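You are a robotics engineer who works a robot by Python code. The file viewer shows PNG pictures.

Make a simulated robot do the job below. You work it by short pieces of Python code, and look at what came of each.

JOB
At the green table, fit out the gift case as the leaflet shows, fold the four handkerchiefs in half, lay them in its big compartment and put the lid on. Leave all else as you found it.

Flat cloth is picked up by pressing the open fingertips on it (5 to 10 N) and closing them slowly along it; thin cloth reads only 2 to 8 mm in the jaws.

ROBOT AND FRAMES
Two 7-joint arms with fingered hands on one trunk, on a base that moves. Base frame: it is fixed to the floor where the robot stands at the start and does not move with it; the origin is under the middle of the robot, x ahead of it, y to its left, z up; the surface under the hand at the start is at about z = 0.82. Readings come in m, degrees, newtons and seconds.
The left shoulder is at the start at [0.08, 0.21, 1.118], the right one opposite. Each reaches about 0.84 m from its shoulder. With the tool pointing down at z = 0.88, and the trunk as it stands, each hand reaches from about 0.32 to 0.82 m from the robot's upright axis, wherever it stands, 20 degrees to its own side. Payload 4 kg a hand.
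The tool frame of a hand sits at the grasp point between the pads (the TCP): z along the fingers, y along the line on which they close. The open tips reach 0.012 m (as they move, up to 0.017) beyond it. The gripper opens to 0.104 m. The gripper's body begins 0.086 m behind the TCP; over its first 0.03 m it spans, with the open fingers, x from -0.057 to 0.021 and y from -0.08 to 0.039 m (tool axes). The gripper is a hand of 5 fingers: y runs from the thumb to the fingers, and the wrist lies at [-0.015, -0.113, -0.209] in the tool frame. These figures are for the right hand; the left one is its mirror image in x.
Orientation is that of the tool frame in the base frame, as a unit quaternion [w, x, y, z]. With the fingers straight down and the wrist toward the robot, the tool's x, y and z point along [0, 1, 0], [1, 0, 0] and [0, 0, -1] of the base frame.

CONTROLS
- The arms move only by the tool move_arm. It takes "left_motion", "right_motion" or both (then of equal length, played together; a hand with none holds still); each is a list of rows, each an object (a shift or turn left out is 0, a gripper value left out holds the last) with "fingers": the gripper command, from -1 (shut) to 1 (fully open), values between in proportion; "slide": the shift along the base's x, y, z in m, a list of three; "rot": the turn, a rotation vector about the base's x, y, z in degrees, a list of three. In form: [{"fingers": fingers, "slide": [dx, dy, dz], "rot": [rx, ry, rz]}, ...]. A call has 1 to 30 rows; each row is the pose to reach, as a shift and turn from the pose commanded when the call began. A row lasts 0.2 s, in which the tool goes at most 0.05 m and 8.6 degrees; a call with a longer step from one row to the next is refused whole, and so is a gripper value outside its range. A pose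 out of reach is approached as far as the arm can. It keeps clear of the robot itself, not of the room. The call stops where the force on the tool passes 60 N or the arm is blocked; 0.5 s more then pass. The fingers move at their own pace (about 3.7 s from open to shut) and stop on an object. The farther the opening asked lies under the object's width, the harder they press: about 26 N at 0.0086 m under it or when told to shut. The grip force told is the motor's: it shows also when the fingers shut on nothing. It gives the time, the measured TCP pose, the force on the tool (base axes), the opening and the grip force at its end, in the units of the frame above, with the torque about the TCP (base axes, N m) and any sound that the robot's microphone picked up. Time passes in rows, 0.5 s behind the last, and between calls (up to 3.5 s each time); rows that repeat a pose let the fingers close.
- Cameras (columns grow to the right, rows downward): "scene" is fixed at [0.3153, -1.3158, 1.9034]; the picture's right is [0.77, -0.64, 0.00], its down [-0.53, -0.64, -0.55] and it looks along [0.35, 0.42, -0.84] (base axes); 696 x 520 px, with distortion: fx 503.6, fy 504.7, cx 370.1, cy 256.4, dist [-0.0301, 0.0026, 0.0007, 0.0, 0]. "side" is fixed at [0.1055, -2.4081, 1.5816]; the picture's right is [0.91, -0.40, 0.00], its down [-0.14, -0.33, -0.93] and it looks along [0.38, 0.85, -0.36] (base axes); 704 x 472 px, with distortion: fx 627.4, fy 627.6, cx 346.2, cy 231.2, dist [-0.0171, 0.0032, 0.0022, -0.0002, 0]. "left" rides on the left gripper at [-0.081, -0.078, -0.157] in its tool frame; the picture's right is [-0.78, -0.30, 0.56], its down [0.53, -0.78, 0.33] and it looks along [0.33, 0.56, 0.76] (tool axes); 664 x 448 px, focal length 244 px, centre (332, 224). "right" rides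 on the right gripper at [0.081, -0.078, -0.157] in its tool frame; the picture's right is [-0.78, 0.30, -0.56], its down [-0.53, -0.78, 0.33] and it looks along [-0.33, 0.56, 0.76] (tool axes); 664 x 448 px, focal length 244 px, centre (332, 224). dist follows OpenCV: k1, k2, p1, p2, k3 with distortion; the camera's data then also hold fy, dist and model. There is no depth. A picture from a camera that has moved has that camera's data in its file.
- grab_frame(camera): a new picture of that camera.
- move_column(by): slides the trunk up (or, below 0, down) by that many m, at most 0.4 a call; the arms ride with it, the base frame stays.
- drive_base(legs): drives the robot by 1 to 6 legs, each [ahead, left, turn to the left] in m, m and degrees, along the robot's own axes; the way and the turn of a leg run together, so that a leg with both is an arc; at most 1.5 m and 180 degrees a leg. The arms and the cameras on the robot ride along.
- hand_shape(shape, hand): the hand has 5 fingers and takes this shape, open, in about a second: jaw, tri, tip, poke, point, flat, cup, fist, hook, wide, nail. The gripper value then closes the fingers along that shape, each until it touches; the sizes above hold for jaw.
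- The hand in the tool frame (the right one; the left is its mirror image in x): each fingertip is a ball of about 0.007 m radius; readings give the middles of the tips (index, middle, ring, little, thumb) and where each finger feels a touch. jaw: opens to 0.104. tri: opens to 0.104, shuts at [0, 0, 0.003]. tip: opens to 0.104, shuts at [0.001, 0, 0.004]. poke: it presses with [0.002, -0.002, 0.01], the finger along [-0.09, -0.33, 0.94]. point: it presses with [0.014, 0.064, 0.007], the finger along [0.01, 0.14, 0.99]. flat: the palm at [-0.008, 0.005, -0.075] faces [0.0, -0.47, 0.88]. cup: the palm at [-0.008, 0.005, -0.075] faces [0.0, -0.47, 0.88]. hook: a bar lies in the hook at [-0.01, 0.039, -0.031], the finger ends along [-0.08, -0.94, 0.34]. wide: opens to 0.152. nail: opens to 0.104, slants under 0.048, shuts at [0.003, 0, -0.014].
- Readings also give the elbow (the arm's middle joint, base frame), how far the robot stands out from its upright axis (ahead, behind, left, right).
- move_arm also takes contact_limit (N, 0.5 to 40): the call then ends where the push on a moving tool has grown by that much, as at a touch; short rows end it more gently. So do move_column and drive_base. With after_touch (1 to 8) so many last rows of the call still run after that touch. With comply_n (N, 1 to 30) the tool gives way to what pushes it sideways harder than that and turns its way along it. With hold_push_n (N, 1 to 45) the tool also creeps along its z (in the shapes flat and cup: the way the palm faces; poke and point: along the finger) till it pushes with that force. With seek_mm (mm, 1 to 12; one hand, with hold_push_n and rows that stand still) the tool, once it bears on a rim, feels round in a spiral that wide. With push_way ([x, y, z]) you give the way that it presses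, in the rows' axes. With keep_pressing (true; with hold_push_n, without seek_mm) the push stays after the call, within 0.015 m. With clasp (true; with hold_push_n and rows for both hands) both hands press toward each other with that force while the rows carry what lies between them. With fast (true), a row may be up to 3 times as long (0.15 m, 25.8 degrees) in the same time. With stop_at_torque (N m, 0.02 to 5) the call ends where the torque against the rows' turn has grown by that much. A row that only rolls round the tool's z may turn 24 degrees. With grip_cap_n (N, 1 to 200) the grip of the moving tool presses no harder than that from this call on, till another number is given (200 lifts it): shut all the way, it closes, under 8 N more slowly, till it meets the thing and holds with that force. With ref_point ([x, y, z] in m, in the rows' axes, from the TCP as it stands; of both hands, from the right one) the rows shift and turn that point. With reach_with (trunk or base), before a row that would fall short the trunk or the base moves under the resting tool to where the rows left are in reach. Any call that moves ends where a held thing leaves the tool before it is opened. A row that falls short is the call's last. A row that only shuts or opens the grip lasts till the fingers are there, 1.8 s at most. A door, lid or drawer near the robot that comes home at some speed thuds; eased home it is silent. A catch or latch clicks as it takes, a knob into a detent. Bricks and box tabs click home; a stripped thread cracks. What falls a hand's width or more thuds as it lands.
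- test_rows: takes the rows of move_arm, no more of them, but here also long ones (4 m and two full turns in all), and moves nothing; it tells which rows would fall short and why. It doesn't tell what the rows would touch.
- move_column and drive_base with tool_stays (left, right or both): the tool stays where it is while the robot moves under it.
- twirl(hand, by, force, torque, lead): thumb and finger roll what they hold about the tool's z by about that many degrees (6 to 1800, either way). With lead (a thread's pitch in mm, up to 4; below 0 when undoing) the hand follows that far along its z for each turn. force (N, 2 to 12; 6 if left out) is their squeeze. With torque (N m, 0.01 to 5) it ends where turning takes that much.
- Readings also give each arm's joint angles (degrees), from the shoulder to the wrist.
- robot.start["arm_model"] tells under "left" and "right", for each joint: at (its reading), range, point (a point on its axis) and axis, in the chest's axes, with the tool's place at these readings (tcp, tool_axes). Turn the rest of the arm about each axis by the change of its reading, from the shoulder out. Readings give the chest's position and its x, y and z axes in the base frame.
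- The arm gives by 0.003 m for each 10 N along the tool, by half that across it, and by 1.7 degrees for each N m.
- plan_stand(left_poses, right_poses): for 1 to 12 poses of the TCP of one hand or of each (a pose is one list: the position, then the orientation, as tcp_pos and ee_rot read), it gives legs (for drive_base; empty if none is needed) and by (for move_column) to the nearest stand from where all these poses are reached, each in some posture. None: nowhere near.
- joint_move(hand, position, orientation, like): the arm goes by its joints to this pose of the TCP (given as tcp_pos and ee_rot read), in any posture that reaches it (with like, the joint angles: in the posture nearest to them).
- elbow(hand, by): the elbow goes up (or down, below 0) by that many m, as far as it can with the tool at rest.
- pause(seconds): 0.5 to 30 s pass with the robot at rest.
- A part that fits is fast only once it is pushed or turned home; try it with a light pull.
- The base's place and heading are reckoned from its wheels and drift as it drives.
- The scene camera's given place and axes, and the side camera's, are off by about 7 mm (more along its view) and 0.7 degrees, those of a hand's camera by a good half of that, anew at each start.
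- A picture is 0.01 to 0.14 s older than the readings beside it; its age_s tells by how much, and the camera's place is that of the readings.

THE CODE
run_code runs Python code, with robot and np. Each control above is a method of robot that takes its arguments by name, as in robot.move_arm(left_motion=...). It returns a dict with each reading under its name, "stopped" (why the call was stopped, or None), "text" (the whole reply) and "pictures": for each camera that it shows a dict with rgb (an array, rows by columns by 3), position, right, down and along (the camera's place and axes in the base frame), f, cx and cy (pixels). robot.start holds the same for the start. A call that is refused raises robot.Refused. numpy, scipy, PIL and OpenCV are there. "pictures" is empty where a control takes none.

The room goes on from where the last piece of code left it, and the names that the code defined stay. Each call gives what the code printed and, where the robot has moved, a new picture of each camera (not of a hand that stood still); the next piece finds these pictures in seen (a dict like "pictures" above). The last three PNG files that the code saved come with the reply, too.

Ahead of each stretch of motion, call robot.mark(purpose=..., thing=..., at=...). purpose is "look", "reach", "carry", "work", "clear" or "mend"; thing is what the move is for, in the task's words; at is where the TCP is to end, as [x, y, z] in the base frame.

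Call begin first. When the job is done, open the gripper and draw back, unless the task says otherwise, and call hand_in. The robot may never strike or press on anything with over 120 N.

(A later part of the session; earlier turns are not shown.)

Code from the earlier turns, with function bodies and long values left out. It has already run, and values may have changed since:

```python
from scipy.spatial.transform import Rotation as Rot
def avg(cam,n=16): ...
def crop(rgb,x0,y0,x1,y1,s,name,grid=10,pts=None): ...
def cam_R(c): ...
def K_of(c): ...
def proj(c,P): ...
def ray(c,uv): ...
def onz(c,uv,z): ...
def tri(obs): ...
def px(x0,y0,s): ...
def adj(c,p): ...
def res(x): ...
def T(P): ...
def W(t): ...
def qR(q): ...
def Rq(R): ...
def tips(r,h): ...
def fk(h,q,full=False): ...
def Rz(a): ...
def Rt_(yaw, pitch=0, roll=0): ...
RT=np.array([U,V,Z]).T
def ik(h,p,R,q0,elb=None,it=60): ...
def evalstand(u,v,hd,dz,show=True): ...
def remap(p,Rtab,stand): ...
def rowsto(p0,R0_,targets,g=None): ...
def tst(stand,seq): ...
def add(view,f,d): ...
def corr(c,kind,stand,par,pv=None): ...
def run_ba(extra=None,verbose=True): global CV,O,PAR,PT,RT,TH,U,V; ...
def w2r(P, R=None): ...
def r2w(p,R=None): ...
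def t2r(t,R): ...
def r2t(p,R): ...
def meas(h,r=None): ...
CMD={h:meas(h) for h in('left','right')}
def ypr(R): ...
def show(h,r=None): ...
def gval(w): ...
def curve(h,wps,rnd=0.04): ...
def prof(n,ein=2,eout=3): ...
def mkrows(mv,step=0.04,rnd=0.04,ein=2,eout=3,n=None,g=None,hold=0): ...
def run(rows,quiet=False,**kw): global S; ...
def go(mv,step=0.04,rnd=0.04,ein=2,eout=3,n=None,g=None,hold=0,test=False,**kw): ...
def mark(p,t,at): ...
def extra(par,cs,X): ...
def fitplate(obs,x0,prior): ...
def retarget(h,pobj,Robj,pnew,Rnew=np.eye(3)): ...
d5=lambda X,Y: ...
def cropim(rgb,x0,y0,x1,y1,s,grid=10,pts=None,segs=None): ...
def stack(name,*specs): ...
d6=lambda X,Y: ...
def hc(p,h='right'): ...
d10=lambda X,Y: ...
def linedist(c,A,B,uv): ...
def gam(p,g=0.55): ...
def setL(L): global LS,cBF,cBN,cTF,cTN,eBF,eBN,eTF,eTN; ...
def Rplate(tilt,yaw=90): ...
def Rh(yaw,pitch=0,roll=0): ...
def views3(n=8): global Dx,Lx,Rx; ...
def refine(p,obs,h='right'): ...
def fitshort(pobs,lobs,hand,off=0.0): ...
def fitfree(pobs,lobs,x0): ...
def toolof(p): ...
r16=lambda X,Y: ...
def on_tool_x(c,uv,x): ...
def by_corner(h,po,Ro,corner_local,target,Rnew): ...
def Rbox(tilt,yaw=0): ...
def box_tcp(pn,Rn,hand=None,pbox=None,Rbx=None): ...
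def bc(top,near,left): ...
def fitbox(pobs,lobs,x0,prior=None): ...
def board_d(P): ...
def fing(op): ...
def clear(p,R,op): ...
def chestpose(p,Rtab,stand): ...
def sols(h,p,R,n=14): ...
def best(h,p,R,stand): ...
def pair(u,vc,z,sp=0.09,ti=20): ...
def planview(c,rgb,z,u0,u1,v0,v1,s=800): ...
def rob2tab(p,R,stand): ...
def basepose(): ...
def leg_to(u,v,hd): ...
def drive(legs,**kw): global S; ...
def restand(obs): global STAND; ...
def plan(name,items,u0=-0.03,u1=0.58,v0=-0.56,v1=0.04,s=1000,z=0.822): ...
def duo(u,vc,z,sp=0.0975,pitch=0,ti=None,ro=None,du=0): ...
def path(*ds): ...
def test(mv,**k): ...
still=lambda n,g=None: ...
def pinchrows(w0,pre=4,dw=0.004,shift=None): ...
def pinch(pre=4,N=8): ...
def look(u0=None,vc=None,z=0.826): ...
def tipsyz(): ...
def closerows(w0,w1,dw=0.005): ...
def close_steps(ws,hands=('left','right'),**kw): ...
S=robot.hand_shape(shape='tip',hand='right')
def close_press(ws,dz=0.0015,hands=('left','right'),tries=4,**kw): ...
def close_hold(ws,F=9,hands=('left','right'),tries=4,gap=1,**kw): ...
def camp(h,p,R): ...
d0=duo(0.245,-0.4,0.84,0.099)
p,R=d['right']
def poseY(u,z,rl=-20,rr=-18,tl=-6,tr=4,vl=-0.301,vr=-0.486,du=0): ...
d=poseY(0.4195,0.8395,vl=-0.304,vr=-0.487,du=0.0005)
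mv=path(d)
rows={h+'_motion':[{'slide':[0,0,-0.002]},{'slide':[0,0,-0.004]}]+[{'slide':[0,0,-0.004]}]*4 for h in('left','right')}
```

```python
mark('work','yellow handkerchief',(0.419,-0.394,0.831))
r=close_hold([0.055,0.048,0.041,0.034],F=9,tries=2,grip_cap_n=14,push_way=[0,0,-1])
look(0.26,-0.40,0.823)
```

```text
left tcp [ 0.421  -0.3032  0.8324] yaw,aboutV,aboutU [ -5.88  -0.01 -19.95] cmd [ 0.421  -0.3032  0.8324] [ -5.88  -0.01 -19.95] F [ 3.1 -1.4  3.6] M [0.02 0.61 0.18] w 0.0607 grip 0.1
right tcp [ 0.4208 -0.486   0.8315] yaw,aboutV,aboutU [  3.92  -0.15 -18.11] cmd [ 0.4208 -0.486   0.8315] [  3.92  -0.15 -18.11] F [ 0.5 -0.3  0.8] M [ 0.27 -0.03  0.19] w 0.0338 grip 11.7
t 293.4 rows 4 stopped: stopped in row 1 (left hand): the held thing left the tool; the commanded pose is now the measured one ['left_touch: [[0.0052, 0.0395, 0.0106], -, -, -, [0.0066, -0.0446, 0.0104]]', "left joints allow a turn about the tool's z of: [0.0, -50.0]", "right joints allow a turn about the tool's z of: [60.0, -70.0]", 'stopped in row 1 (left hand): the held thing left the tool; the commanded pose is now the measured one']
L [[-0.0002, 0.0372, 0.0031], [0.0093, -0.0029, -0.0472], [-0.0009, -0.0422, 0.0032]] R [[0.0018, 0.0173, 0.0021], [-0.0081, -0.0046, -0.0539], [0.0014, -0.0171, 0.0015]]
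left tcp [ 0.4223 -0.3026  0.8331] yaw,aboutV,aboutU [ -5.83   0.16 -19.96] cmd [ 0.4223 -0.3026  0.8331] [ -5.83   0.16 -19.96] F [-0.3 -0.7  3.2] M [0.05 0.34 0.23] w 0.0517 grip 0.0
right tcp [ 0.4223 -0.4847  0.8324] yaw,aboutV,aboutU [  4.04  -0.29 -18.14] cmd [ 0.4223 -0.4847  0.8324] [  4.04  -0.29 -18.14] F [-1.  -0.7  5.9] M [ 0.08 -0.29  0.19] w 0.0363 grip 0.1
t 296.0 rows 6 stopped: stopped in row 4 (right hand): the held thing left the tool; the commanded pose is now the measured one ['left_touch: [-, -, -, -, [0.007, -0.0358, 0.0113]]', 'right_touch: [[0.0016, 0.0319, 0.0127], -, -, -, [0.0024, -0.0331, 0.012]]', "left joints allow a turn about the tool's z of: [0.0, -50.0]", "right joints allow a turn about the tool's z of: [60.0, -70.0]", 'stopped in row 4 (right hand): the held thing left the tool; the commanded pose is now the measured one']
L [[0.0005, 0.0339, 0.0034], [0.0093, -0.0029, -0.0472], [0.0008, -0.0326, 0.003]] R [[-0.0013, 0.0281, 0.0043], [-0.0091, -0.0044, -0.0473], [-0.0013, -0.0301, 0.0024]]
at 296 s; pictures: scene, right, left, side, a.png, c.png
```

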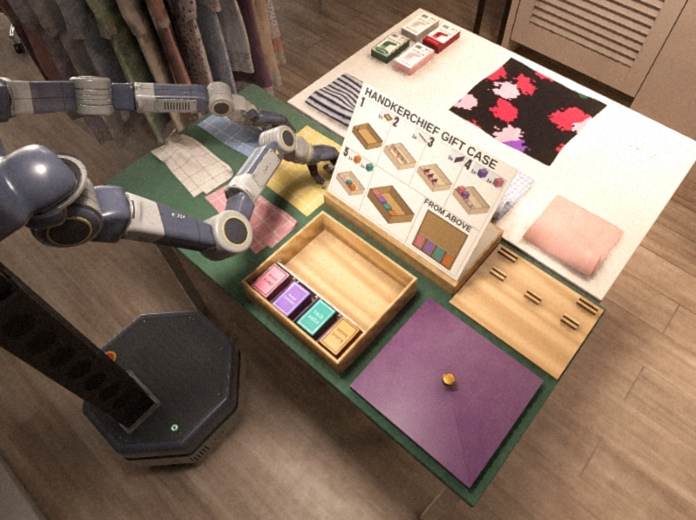

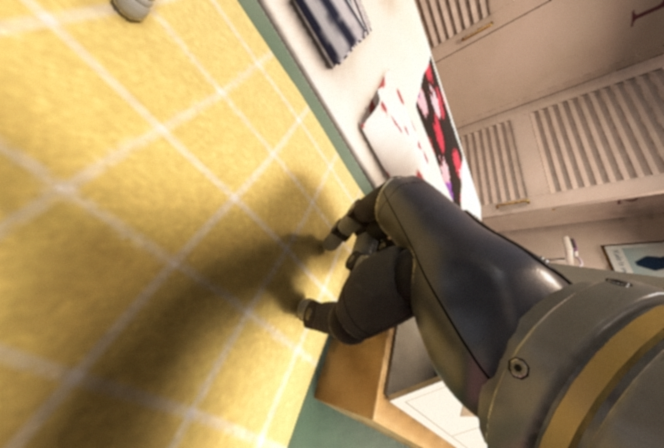

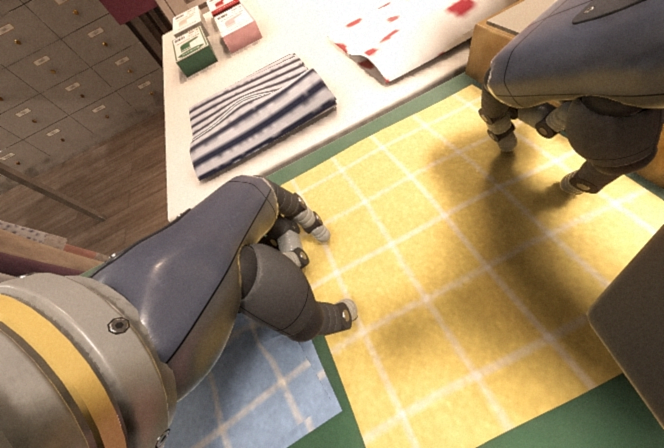

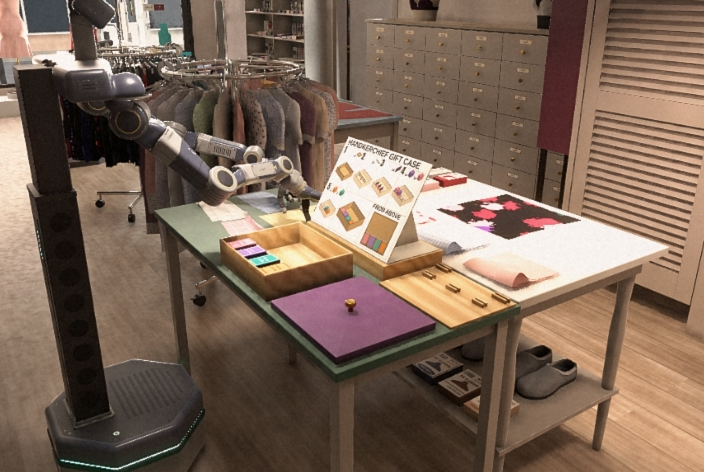

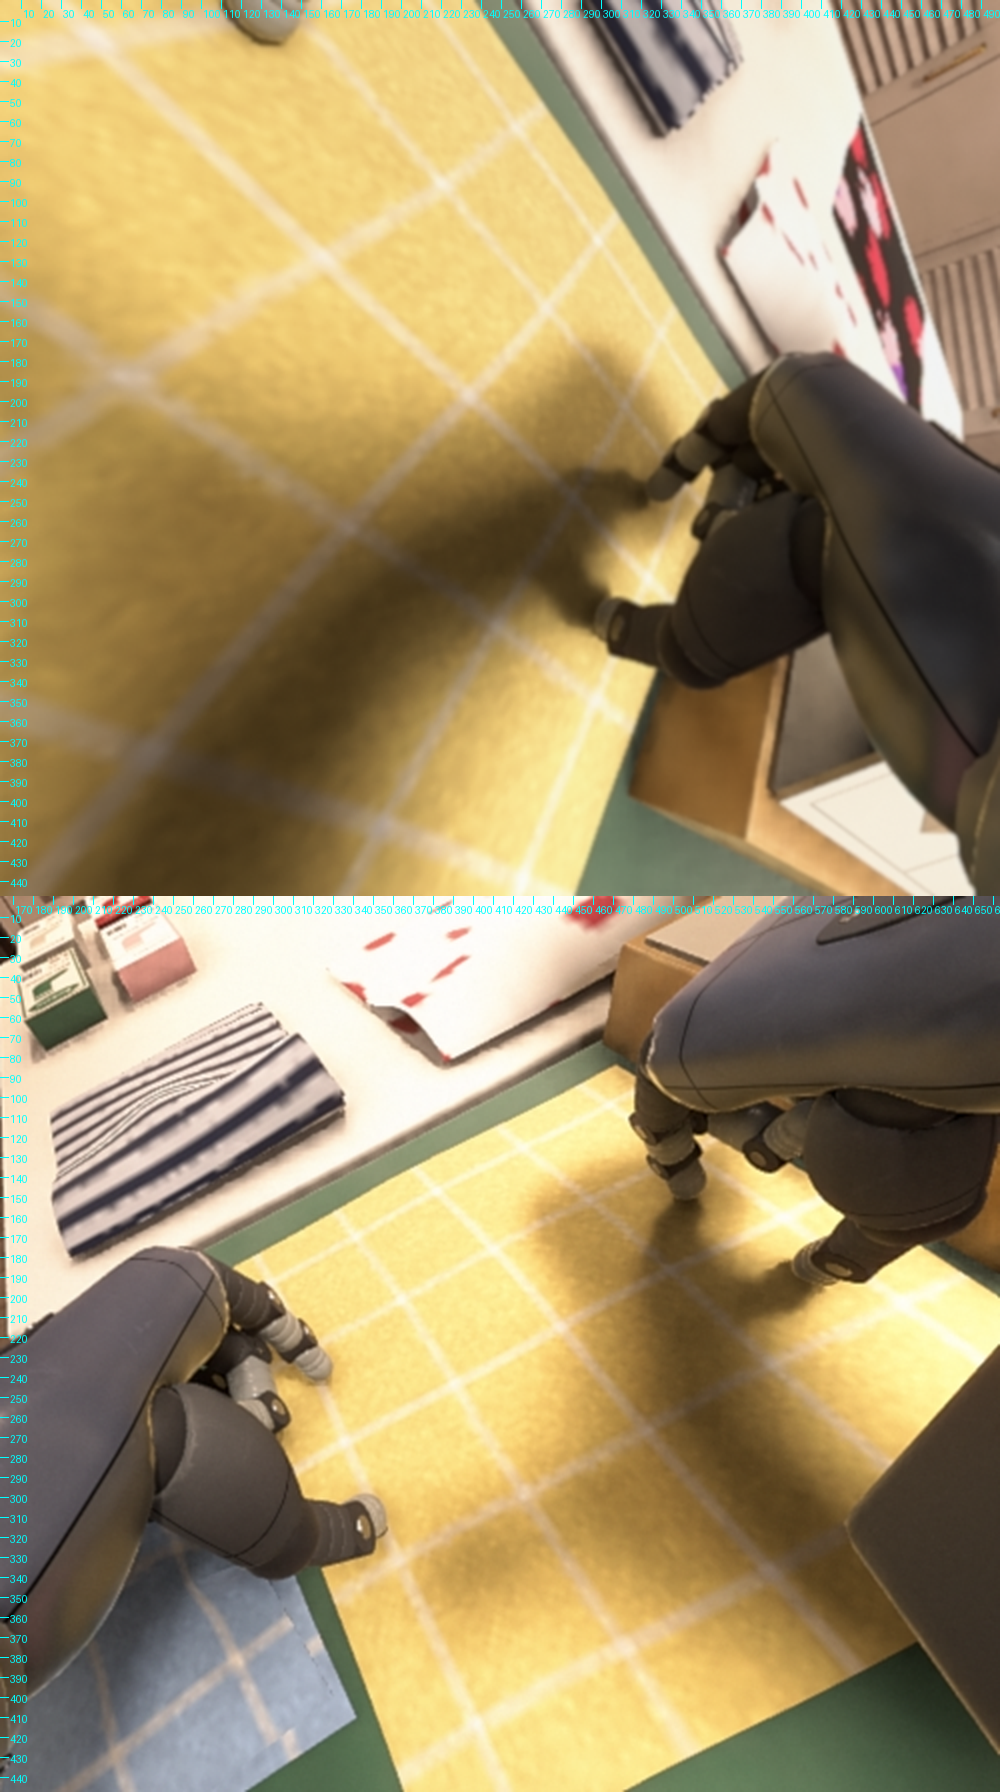

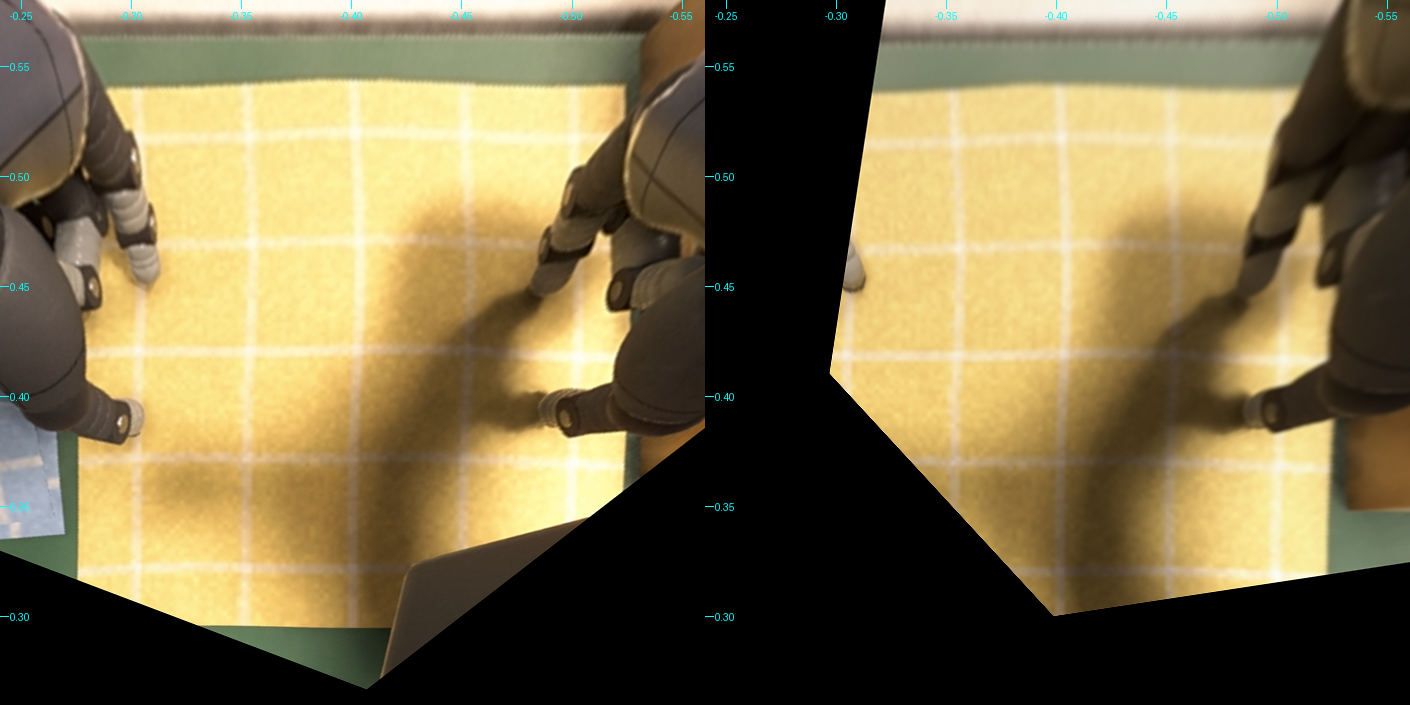

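```python
mark('mend','yellow handkerchief',(0.419,-0.394,0.831))
d=poseY(0.4195,0.8385,vl=-0.303,vr=-0.489,du=0.0005)
go(path(d),n=2,g=(1,gval(0.066)),hold=2)
print({h:r2t(*meas(h))[0]-r2t(*CMD[h])[0] for h in CMD})
mark('work','yellow handkerchief',(0.419,-0.394,0.831))
zl=r2t(*meas('left'))[0][2]; zr=r2t(*meas('right'))[0][2]
rows={}
for h,z0 in(('left',zl),('right',zr)):
    rows[h+'_motion']=[{'slide':[0,0,z-z0]} for z in(0.835,0.8325,0.8315,0.8315)]+[{'slide':[0,0,0.8303-z0],'fingers':-1}]
r=run(rows,grip_cap_n=14); tipsyz()
```

```text
left tcp [ 0.4194 -0.3031  0.8377] yaw,aboutV,aboutU [ -5.81   0.08 -19.88] cmd [ 0.42   -0.303   0.8385] [ -6.  -0. -20.] F [0.4 0.6 1.8] M [0.07 0.36 0.19] w 0.0653 grip 0.0
right tcp [ 0.4177 -0.49    0.8354] yaw,aboutV,aboutU [  3.9   -0.01 -17.93] cmd [ 0.419  -0.489   0.8385] [  4.   0. -18.] F [0.6 0.4 2.1] M [0.06 0.22 0.14] w 0.0698 grip 0.0
t 297.2 rows 4 stopped: None ["left joints allow a turn about the tool's z of: [10.0, -50.0]", "right joints allow a turn about the tool's z of: [70.0, -70.0]"]
{'left': array([-0.0006, -0.0001, -0.0008]), 'right': array([-0.0013, -0.001 , -0.0031])}
left tcp [ 0.4199 -0.3037  0.8326] yaw,aboutV,aboutU [ -5.8    0.   -19.96] cmd [ 0.42   -0.303   0.8311] [ -6.  -0. -20.] F [-0.7  0.2  4.4] M [-0.02  0.11  0.41] w 0.0555 grip 0.1
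right tcp [ 0.4171 -0.49    0.8306] yaw,aboutV,aboutU [  3.9   -0.01 -17.93] cmd [ 0.419  -0.489   0.8334] [  4.   0. -18.] F [-1.1 -0.5  4.4] M [0.2  0.21 0.26] w 0.034 grip 14.4
t 298.7 rows 5 stopped: None ['left_touch: [[0.0051, 0.0347, 0.0111], -, -, -, [0.0055, -0.0395, 0.0117]]', 'right_touch: [-, -, -, -, [0.0053, -0.0165, 0.0104]]', "left joints allow a turn about the tool's z of: [0.0, -50.0]", "right joints allow a turn about the tool's z of: [70.0, -70.0]"]
L [[-0.0004, 0.0331, 0.0043], [0.0093, -0.0029, -0.0472], [-0.0015, -0.0375, 0.0018]] R [[0.0019, 0.013, 0.0015], [-0.0087, -0.0042, -0.0513], [0.0006, -0.0145, 0.0001]]
at 299 s; pictures: scene, right, side
```

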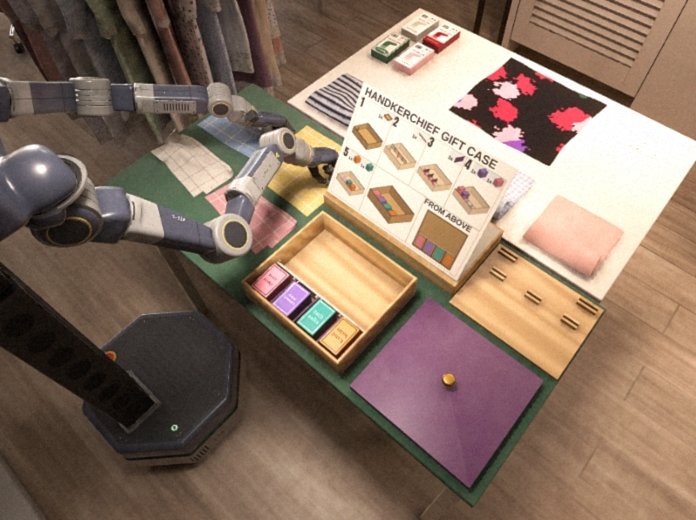

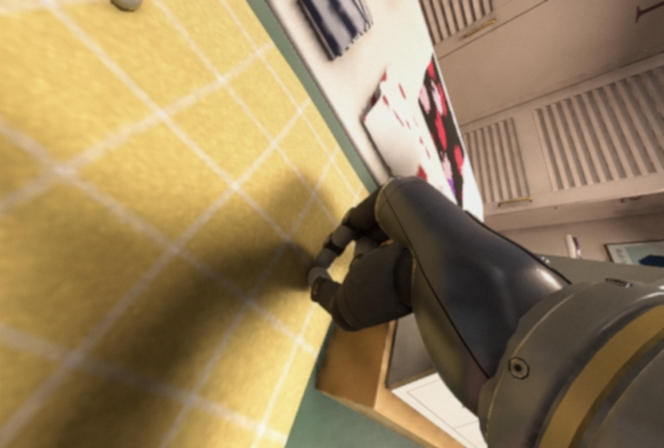

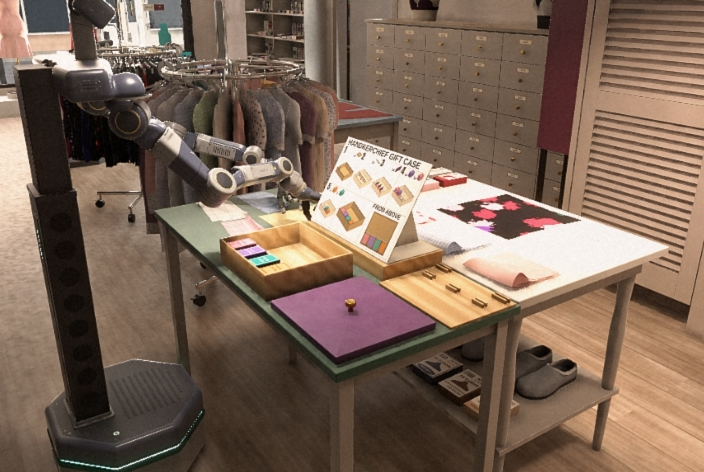

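```python
look(0.26,-0.40,0.823)
```

```text
at 299 s; pictures: a.png, c.png
```

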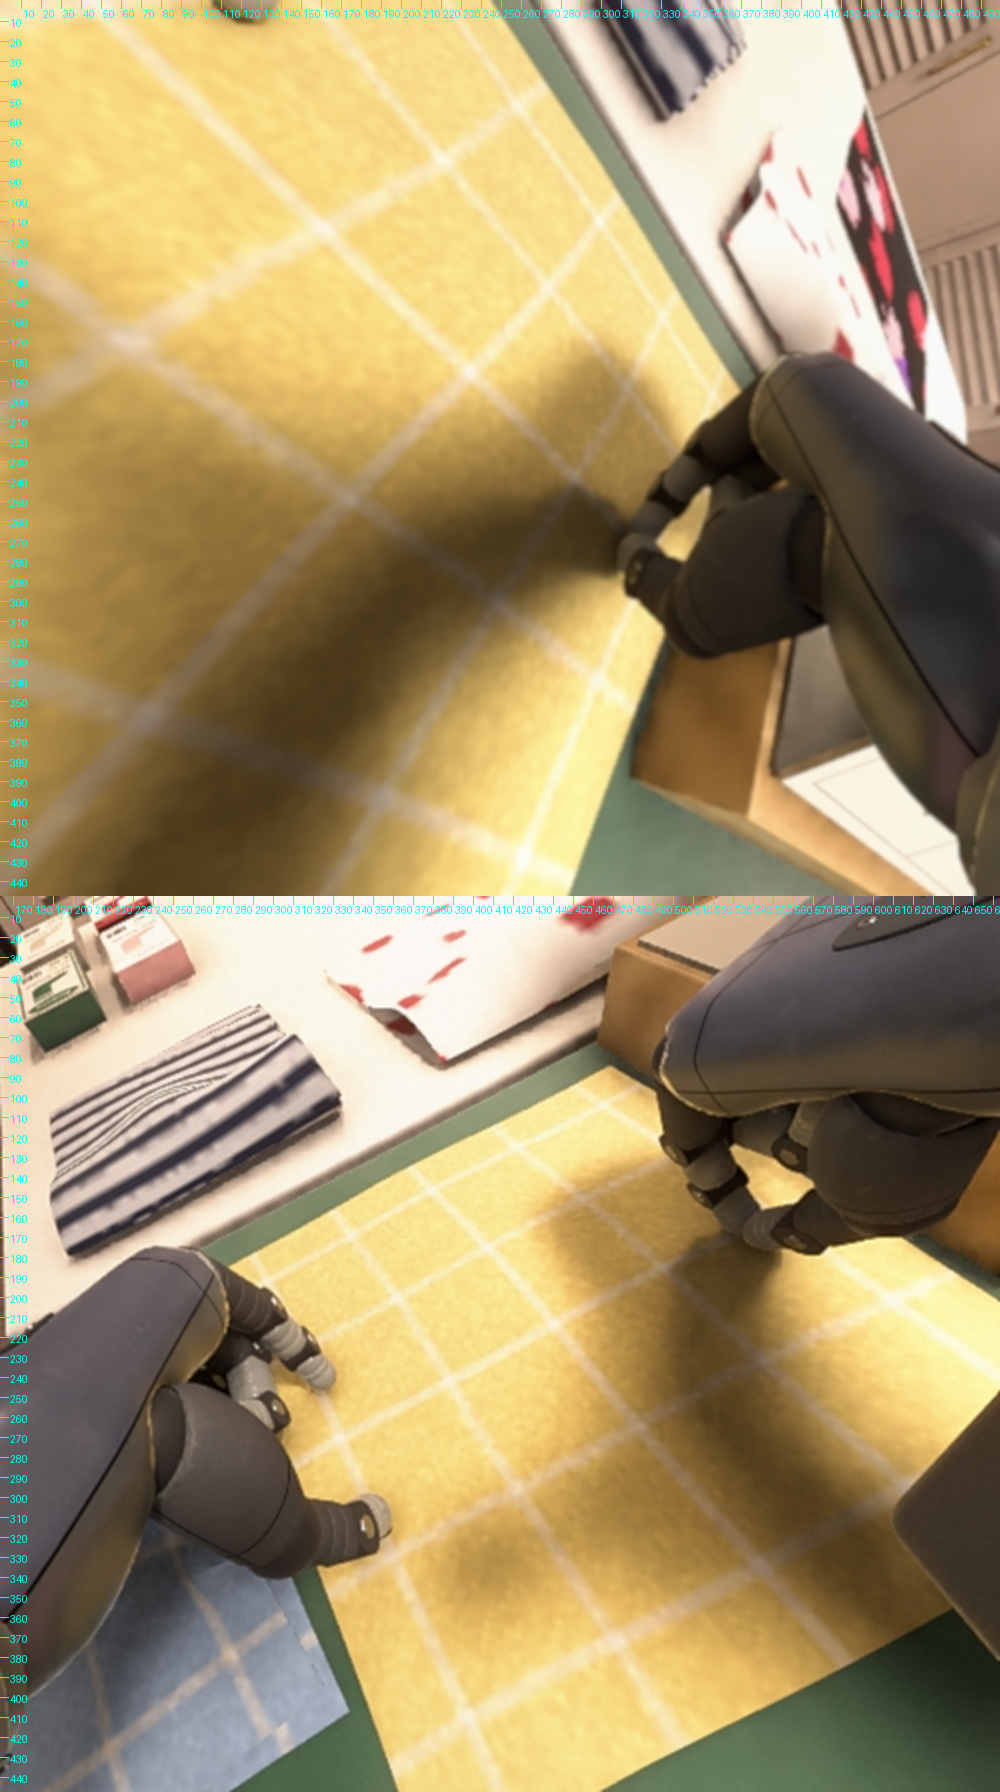

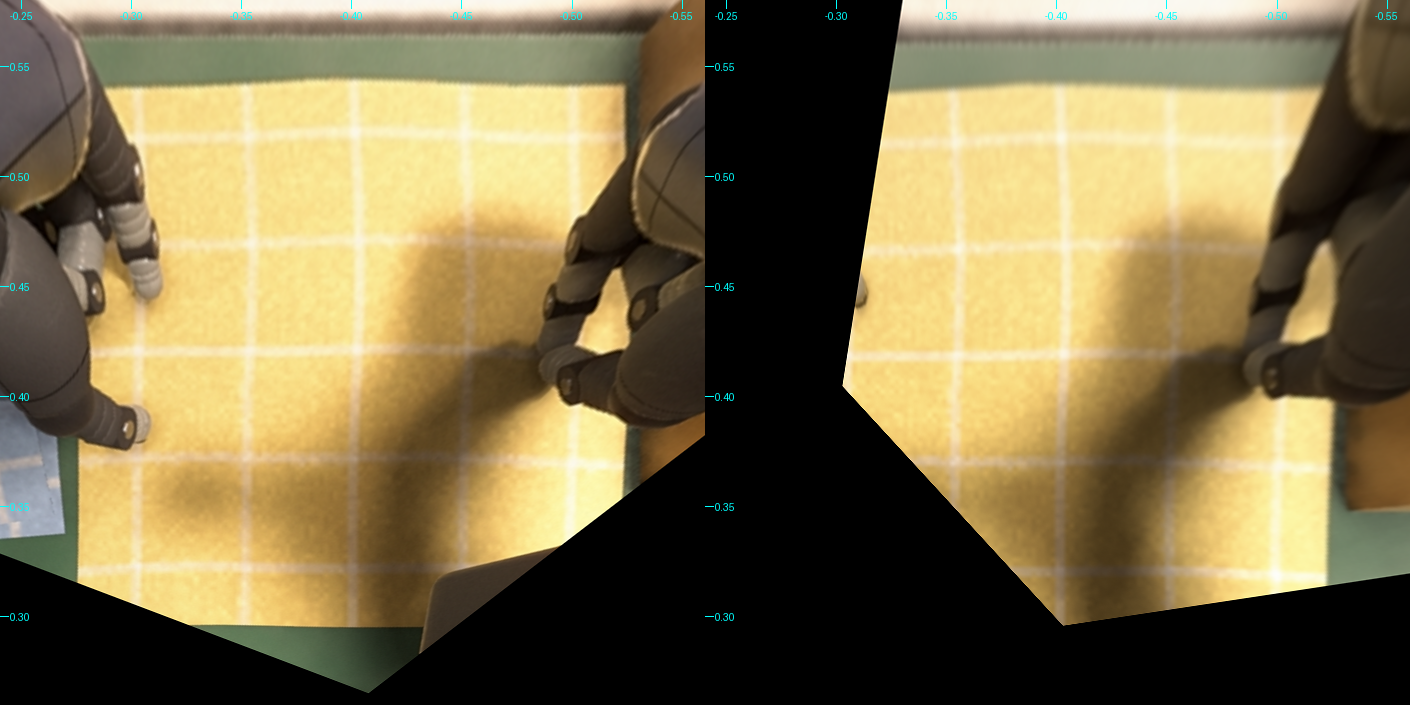

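```python
def seq(*mvs,ns,g=None):
    # rows through several two-hand poses in step with each other
    out={}
    for h in mvs[0]:
        p0,R0=CMD[h]; pts=[np.zeros(6)]
        for d in mvs:
            p,R=t2r(*d[h]); pts.append(np.r_[p-p0,Rot.from_matrix(R@R0.T).as_rotvec(degrees=True)])
        rows=[]
        for k,n in enumerate(ns):
            for i in range(1,n+1):
                a=pts[k]+(pts[k+1]-pts[k])*i/n
                rows.append({'slide':list(map(float,a[:3])),'rot':list(map(float,a[3:]))})
        gg=g.get(h) if isinstance(g,dict) else g
        if gg is not None:
            k0,gv=gg if isinstance(gg,tuple) else (0,gg)
            for rw in rows[k0:]: rw['fingers']=gv
        out[h+'_motion']=rows
    return out
def trows(rows):
    t=robot.test_rows(**rows)['text'].split('\n'); print([l for l in t if 'fingertips' not in l]); return t[0].startswith('every')
def mind(rows):
    ds=[]
    for a,b in zip(rows['left_motion'],rows['right_motion']):
        c=[]
        for h,l in(('left',a),('right',b)):
            p,R=CMD[h]; c.append(camp(h,p+l.get('slide',[0,0,0]),Rot.from_rotvec(np.radians(l.get('rot',[0,0,0]))).as_matrix()@R))
        ds.append(np.linalg.norm(c[0]-c[1]))
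    return np.round(ds,3)
mark('mend','yellow handkerchief',(0.42,-0.30,0.833))
a=poseY(0.4195,0.842,vl=-0.301,vr=-0.474,rr=-7,du=0.0005)
b=poseY(0.4195,0.842,vl=-0.301,vr=-0.471,rr=-4,du=0.0005); b['right'][0][2]=0.91
c=poseY(0.4195,0.839,vl=-0.3005,vr=-0.471,rr=-4,rl=-3.5,tl=-3,du=0.0005); c['right'][0][2]=0.92
a['right'][0][2]=0.85
rows=seq(a,b,c,ns=[2,2,3],g=(1,gval(0.062)))
print(mind(rows))
if trows(rows): run(rows)
look(0.26,-0.40,0.823)
```

```text
[0.068 0.069 0.069 0.083 0.073 0.069 0.073]
['every row is in reach']
left tcp [ 0.4198 -0.301   0.8376] yaw,aboutV,aboutU [-3.08 -0.31 -3.42] cmd [ 0.42   -0.3005  0.839 ] [-3.   0.  -3.5] F [ 1.1 -1.3  0.9] M [0.08 0.34 0.35] w 0.0625 grip 0.0
right tcp [ 0.4178 -0.4727  0.917 ] yaw,aboutV,aboutU [ 4.08 -0.11 -4.01] cmd [ 0.419 -0.471  0.92 ] [ 4.  0. -4.] F [-1.7 -1.3  0.3] M [ 0.34 -0.18  0.11] w 0.0616 grip 0.0
t 301.0 rows 7 stopped: None ["left joints allow a turn about the tool's z of: [30.0, -30.0]", "right joints allow a turn about the tool's z of: [90.0, -70.0]"]
at 301 s; pictures: scene, right, left, side, a.png, c.png
```

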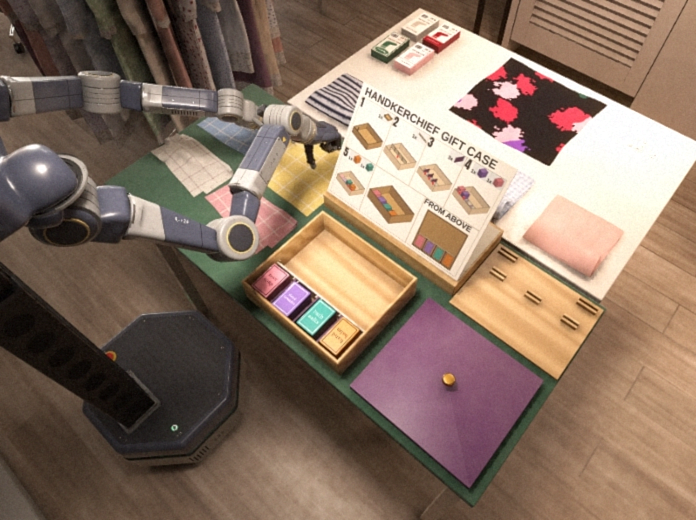

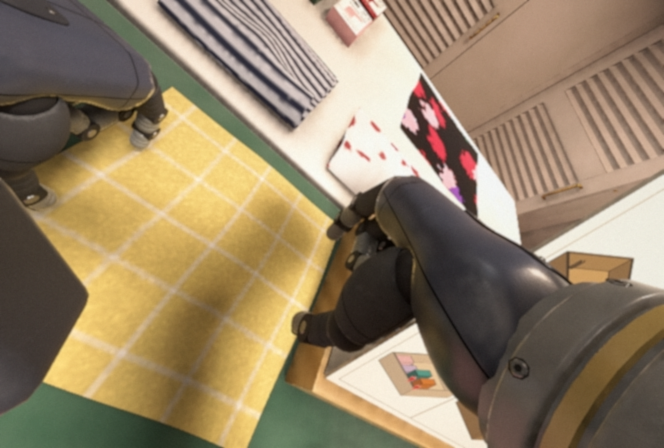

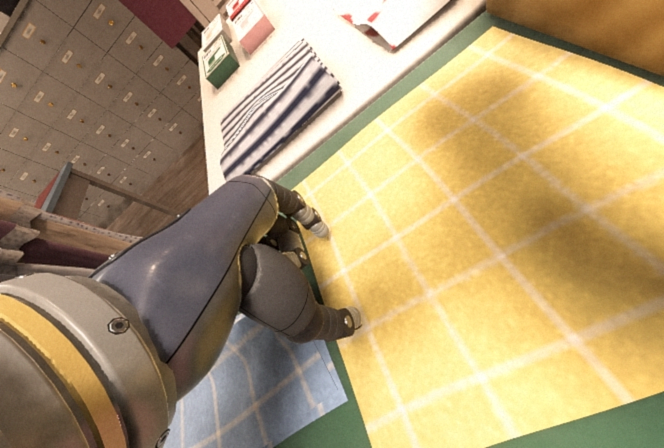

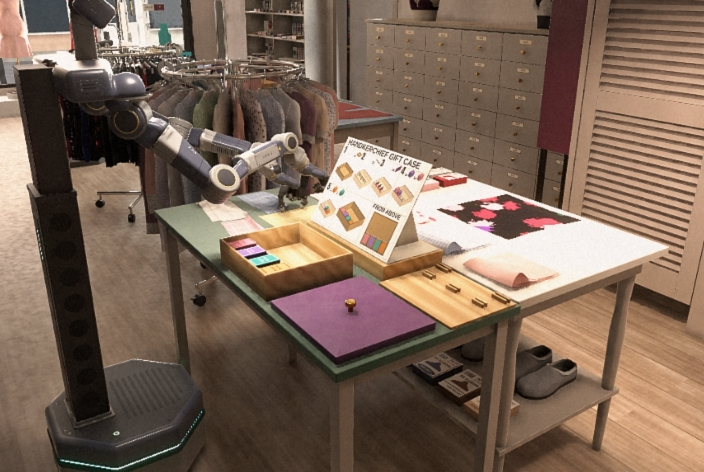

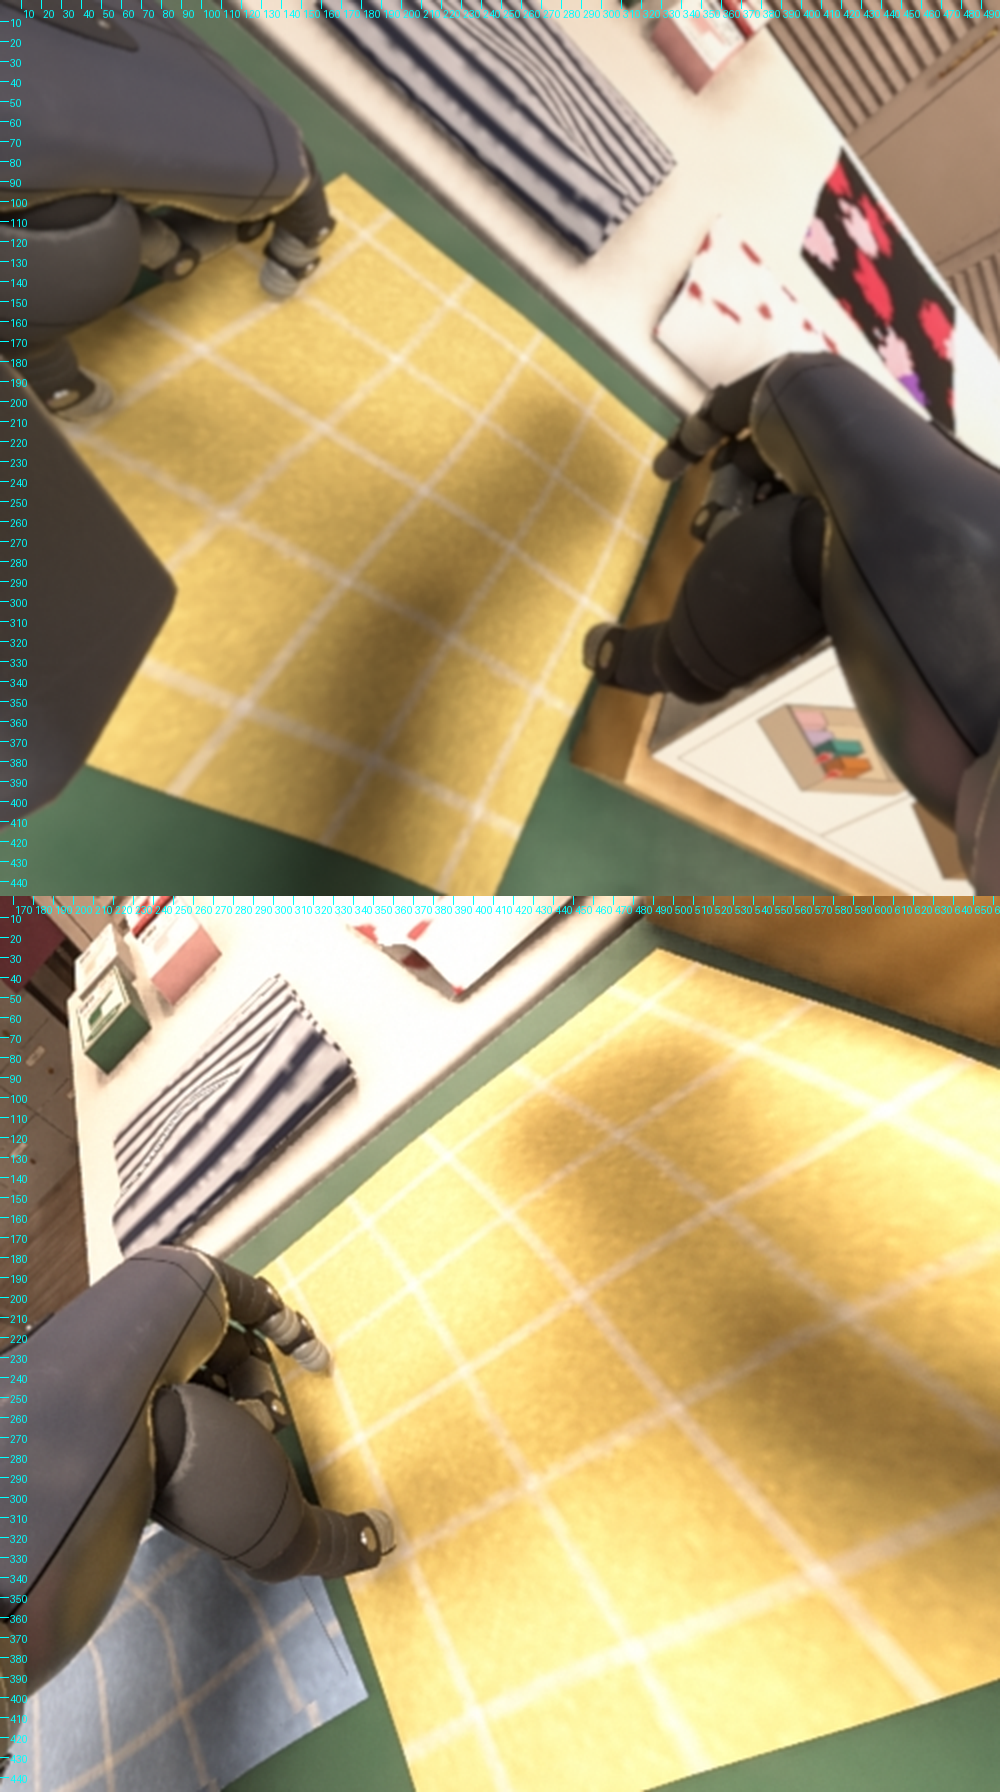

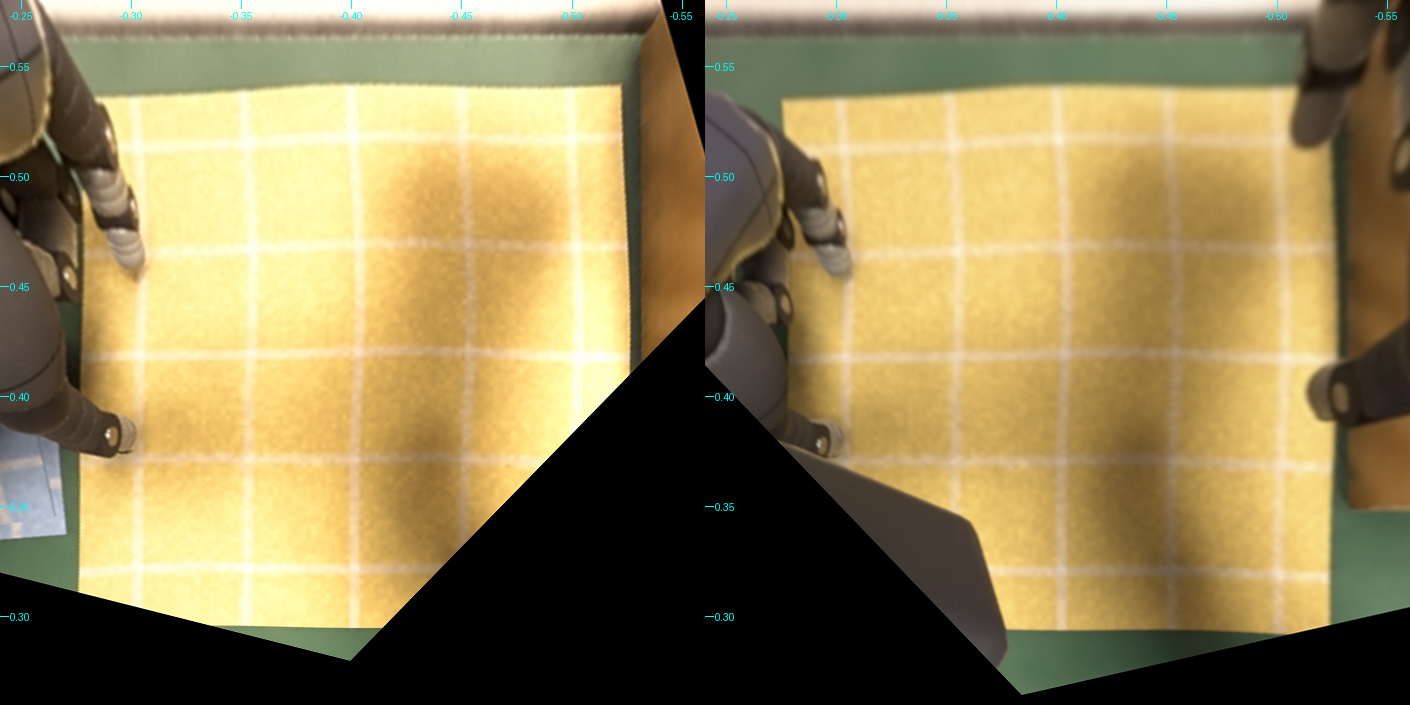

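```python
mark('work','yellow handkerchief',(0.418,-0.303,0.832))
dl=RT@np.array([-0.0015,-0.002,0])
rows={'left_motion':[{'slide':list(map(float,dl+[0,0,-0.002]))}]+[{'slide':list(map(float,dl+[0,0,-0.004]))}]*5}
r=run(rows,hold_push_n=9); tipsyz(); print(S['left_mean force'])
```

```text
left tcp [ 0.4187 -0.3036  0.8321] yaw,aboutV,aboutU [-3.24 -0.22 -3.66] cmd [ 0.4187 -0.3036  0.8321] [-3.24 -0.22 -3.66] F [-0.1  1.   9.7] M [0.02 0.51 0.32] w 0.0613 grip 0.0
t 302.4 rows 6 stopped: None ["left joints allow a turn about the tool's z of: [20.0, -30.0]"]
L [[0.0002, 0.0377, 0.004], [0.0093, -0.0029, -0.0472], [0.0016, -0.04, 0.0032]] R [[-0.0003, 0.0381, 0.0036], [-0.0095, -0.004, -0.0472], [0.0001, -0.0385, 0.0034]]
[0.93, 0.25, 7.58]
at 302 s; pictures: scene, left, side
```

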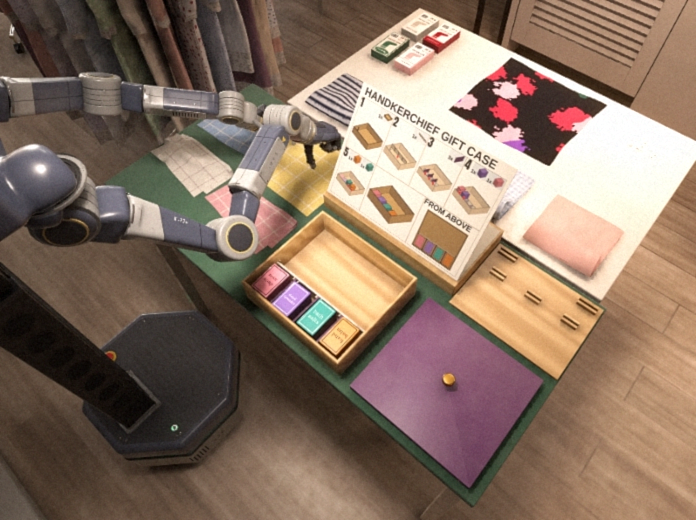

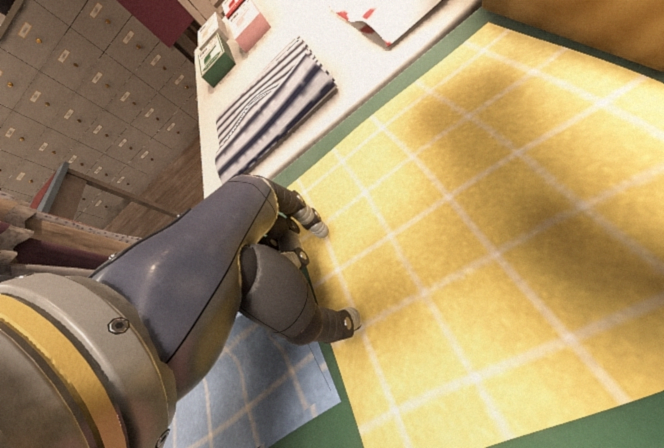

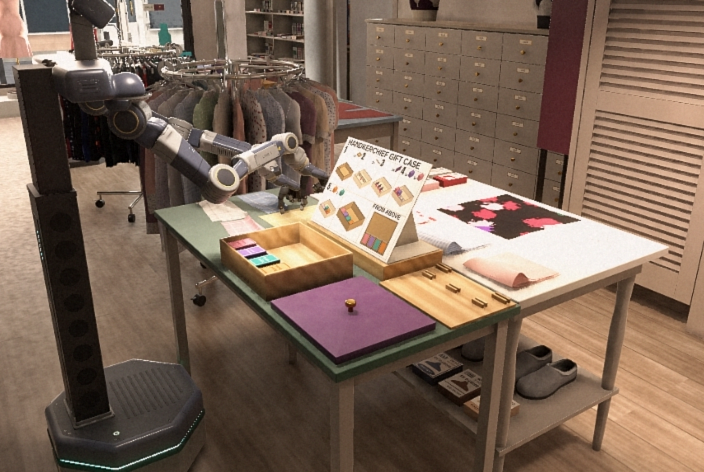

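```python
r=close_hold([0.053,0.045,0.037,0.029,0.02,0.008,0,0],F=9,hands=('left',),tries=1,grip_cap_n=14)
look(0.26,-0.40,0.823)
```

```text
left tcp [ 0.419  -0.3055  0.8329] yaw,aboutV,aboutU [-3.25 -0.07 -3.49] cmd [ 0.419  -0.3055  0.8329] [-3.25 -0.07 -3.49] F [ 3.9 -0.   6.1] M [-0.05  0.56  0.12] w 0.0331 grip 0.1
t 303.7 rows 8 stopped: stopped in row 3 (left hand): the held thing left the tool; the commanded pose is now the measured one ["left joints allow a turn about the tool's z of: [30.0, -30.0]", 'stopped in row 3 (left hand): the held thing left the tool; the commanded pose is now the measured one']
L [[-0.0002, 0.0256, 0.0047], [0.0081, -0.0043, -0.0482], [0.0007, -0.0263, 0.0033]] R [[-0.0003, 0.0381, 0.0036], [-0.0095, -0.004, -0.0472], [0.0001, -0.0385, 0.0034]]
at 304 s; pictures: scene, left, side, a.png, c.png
```

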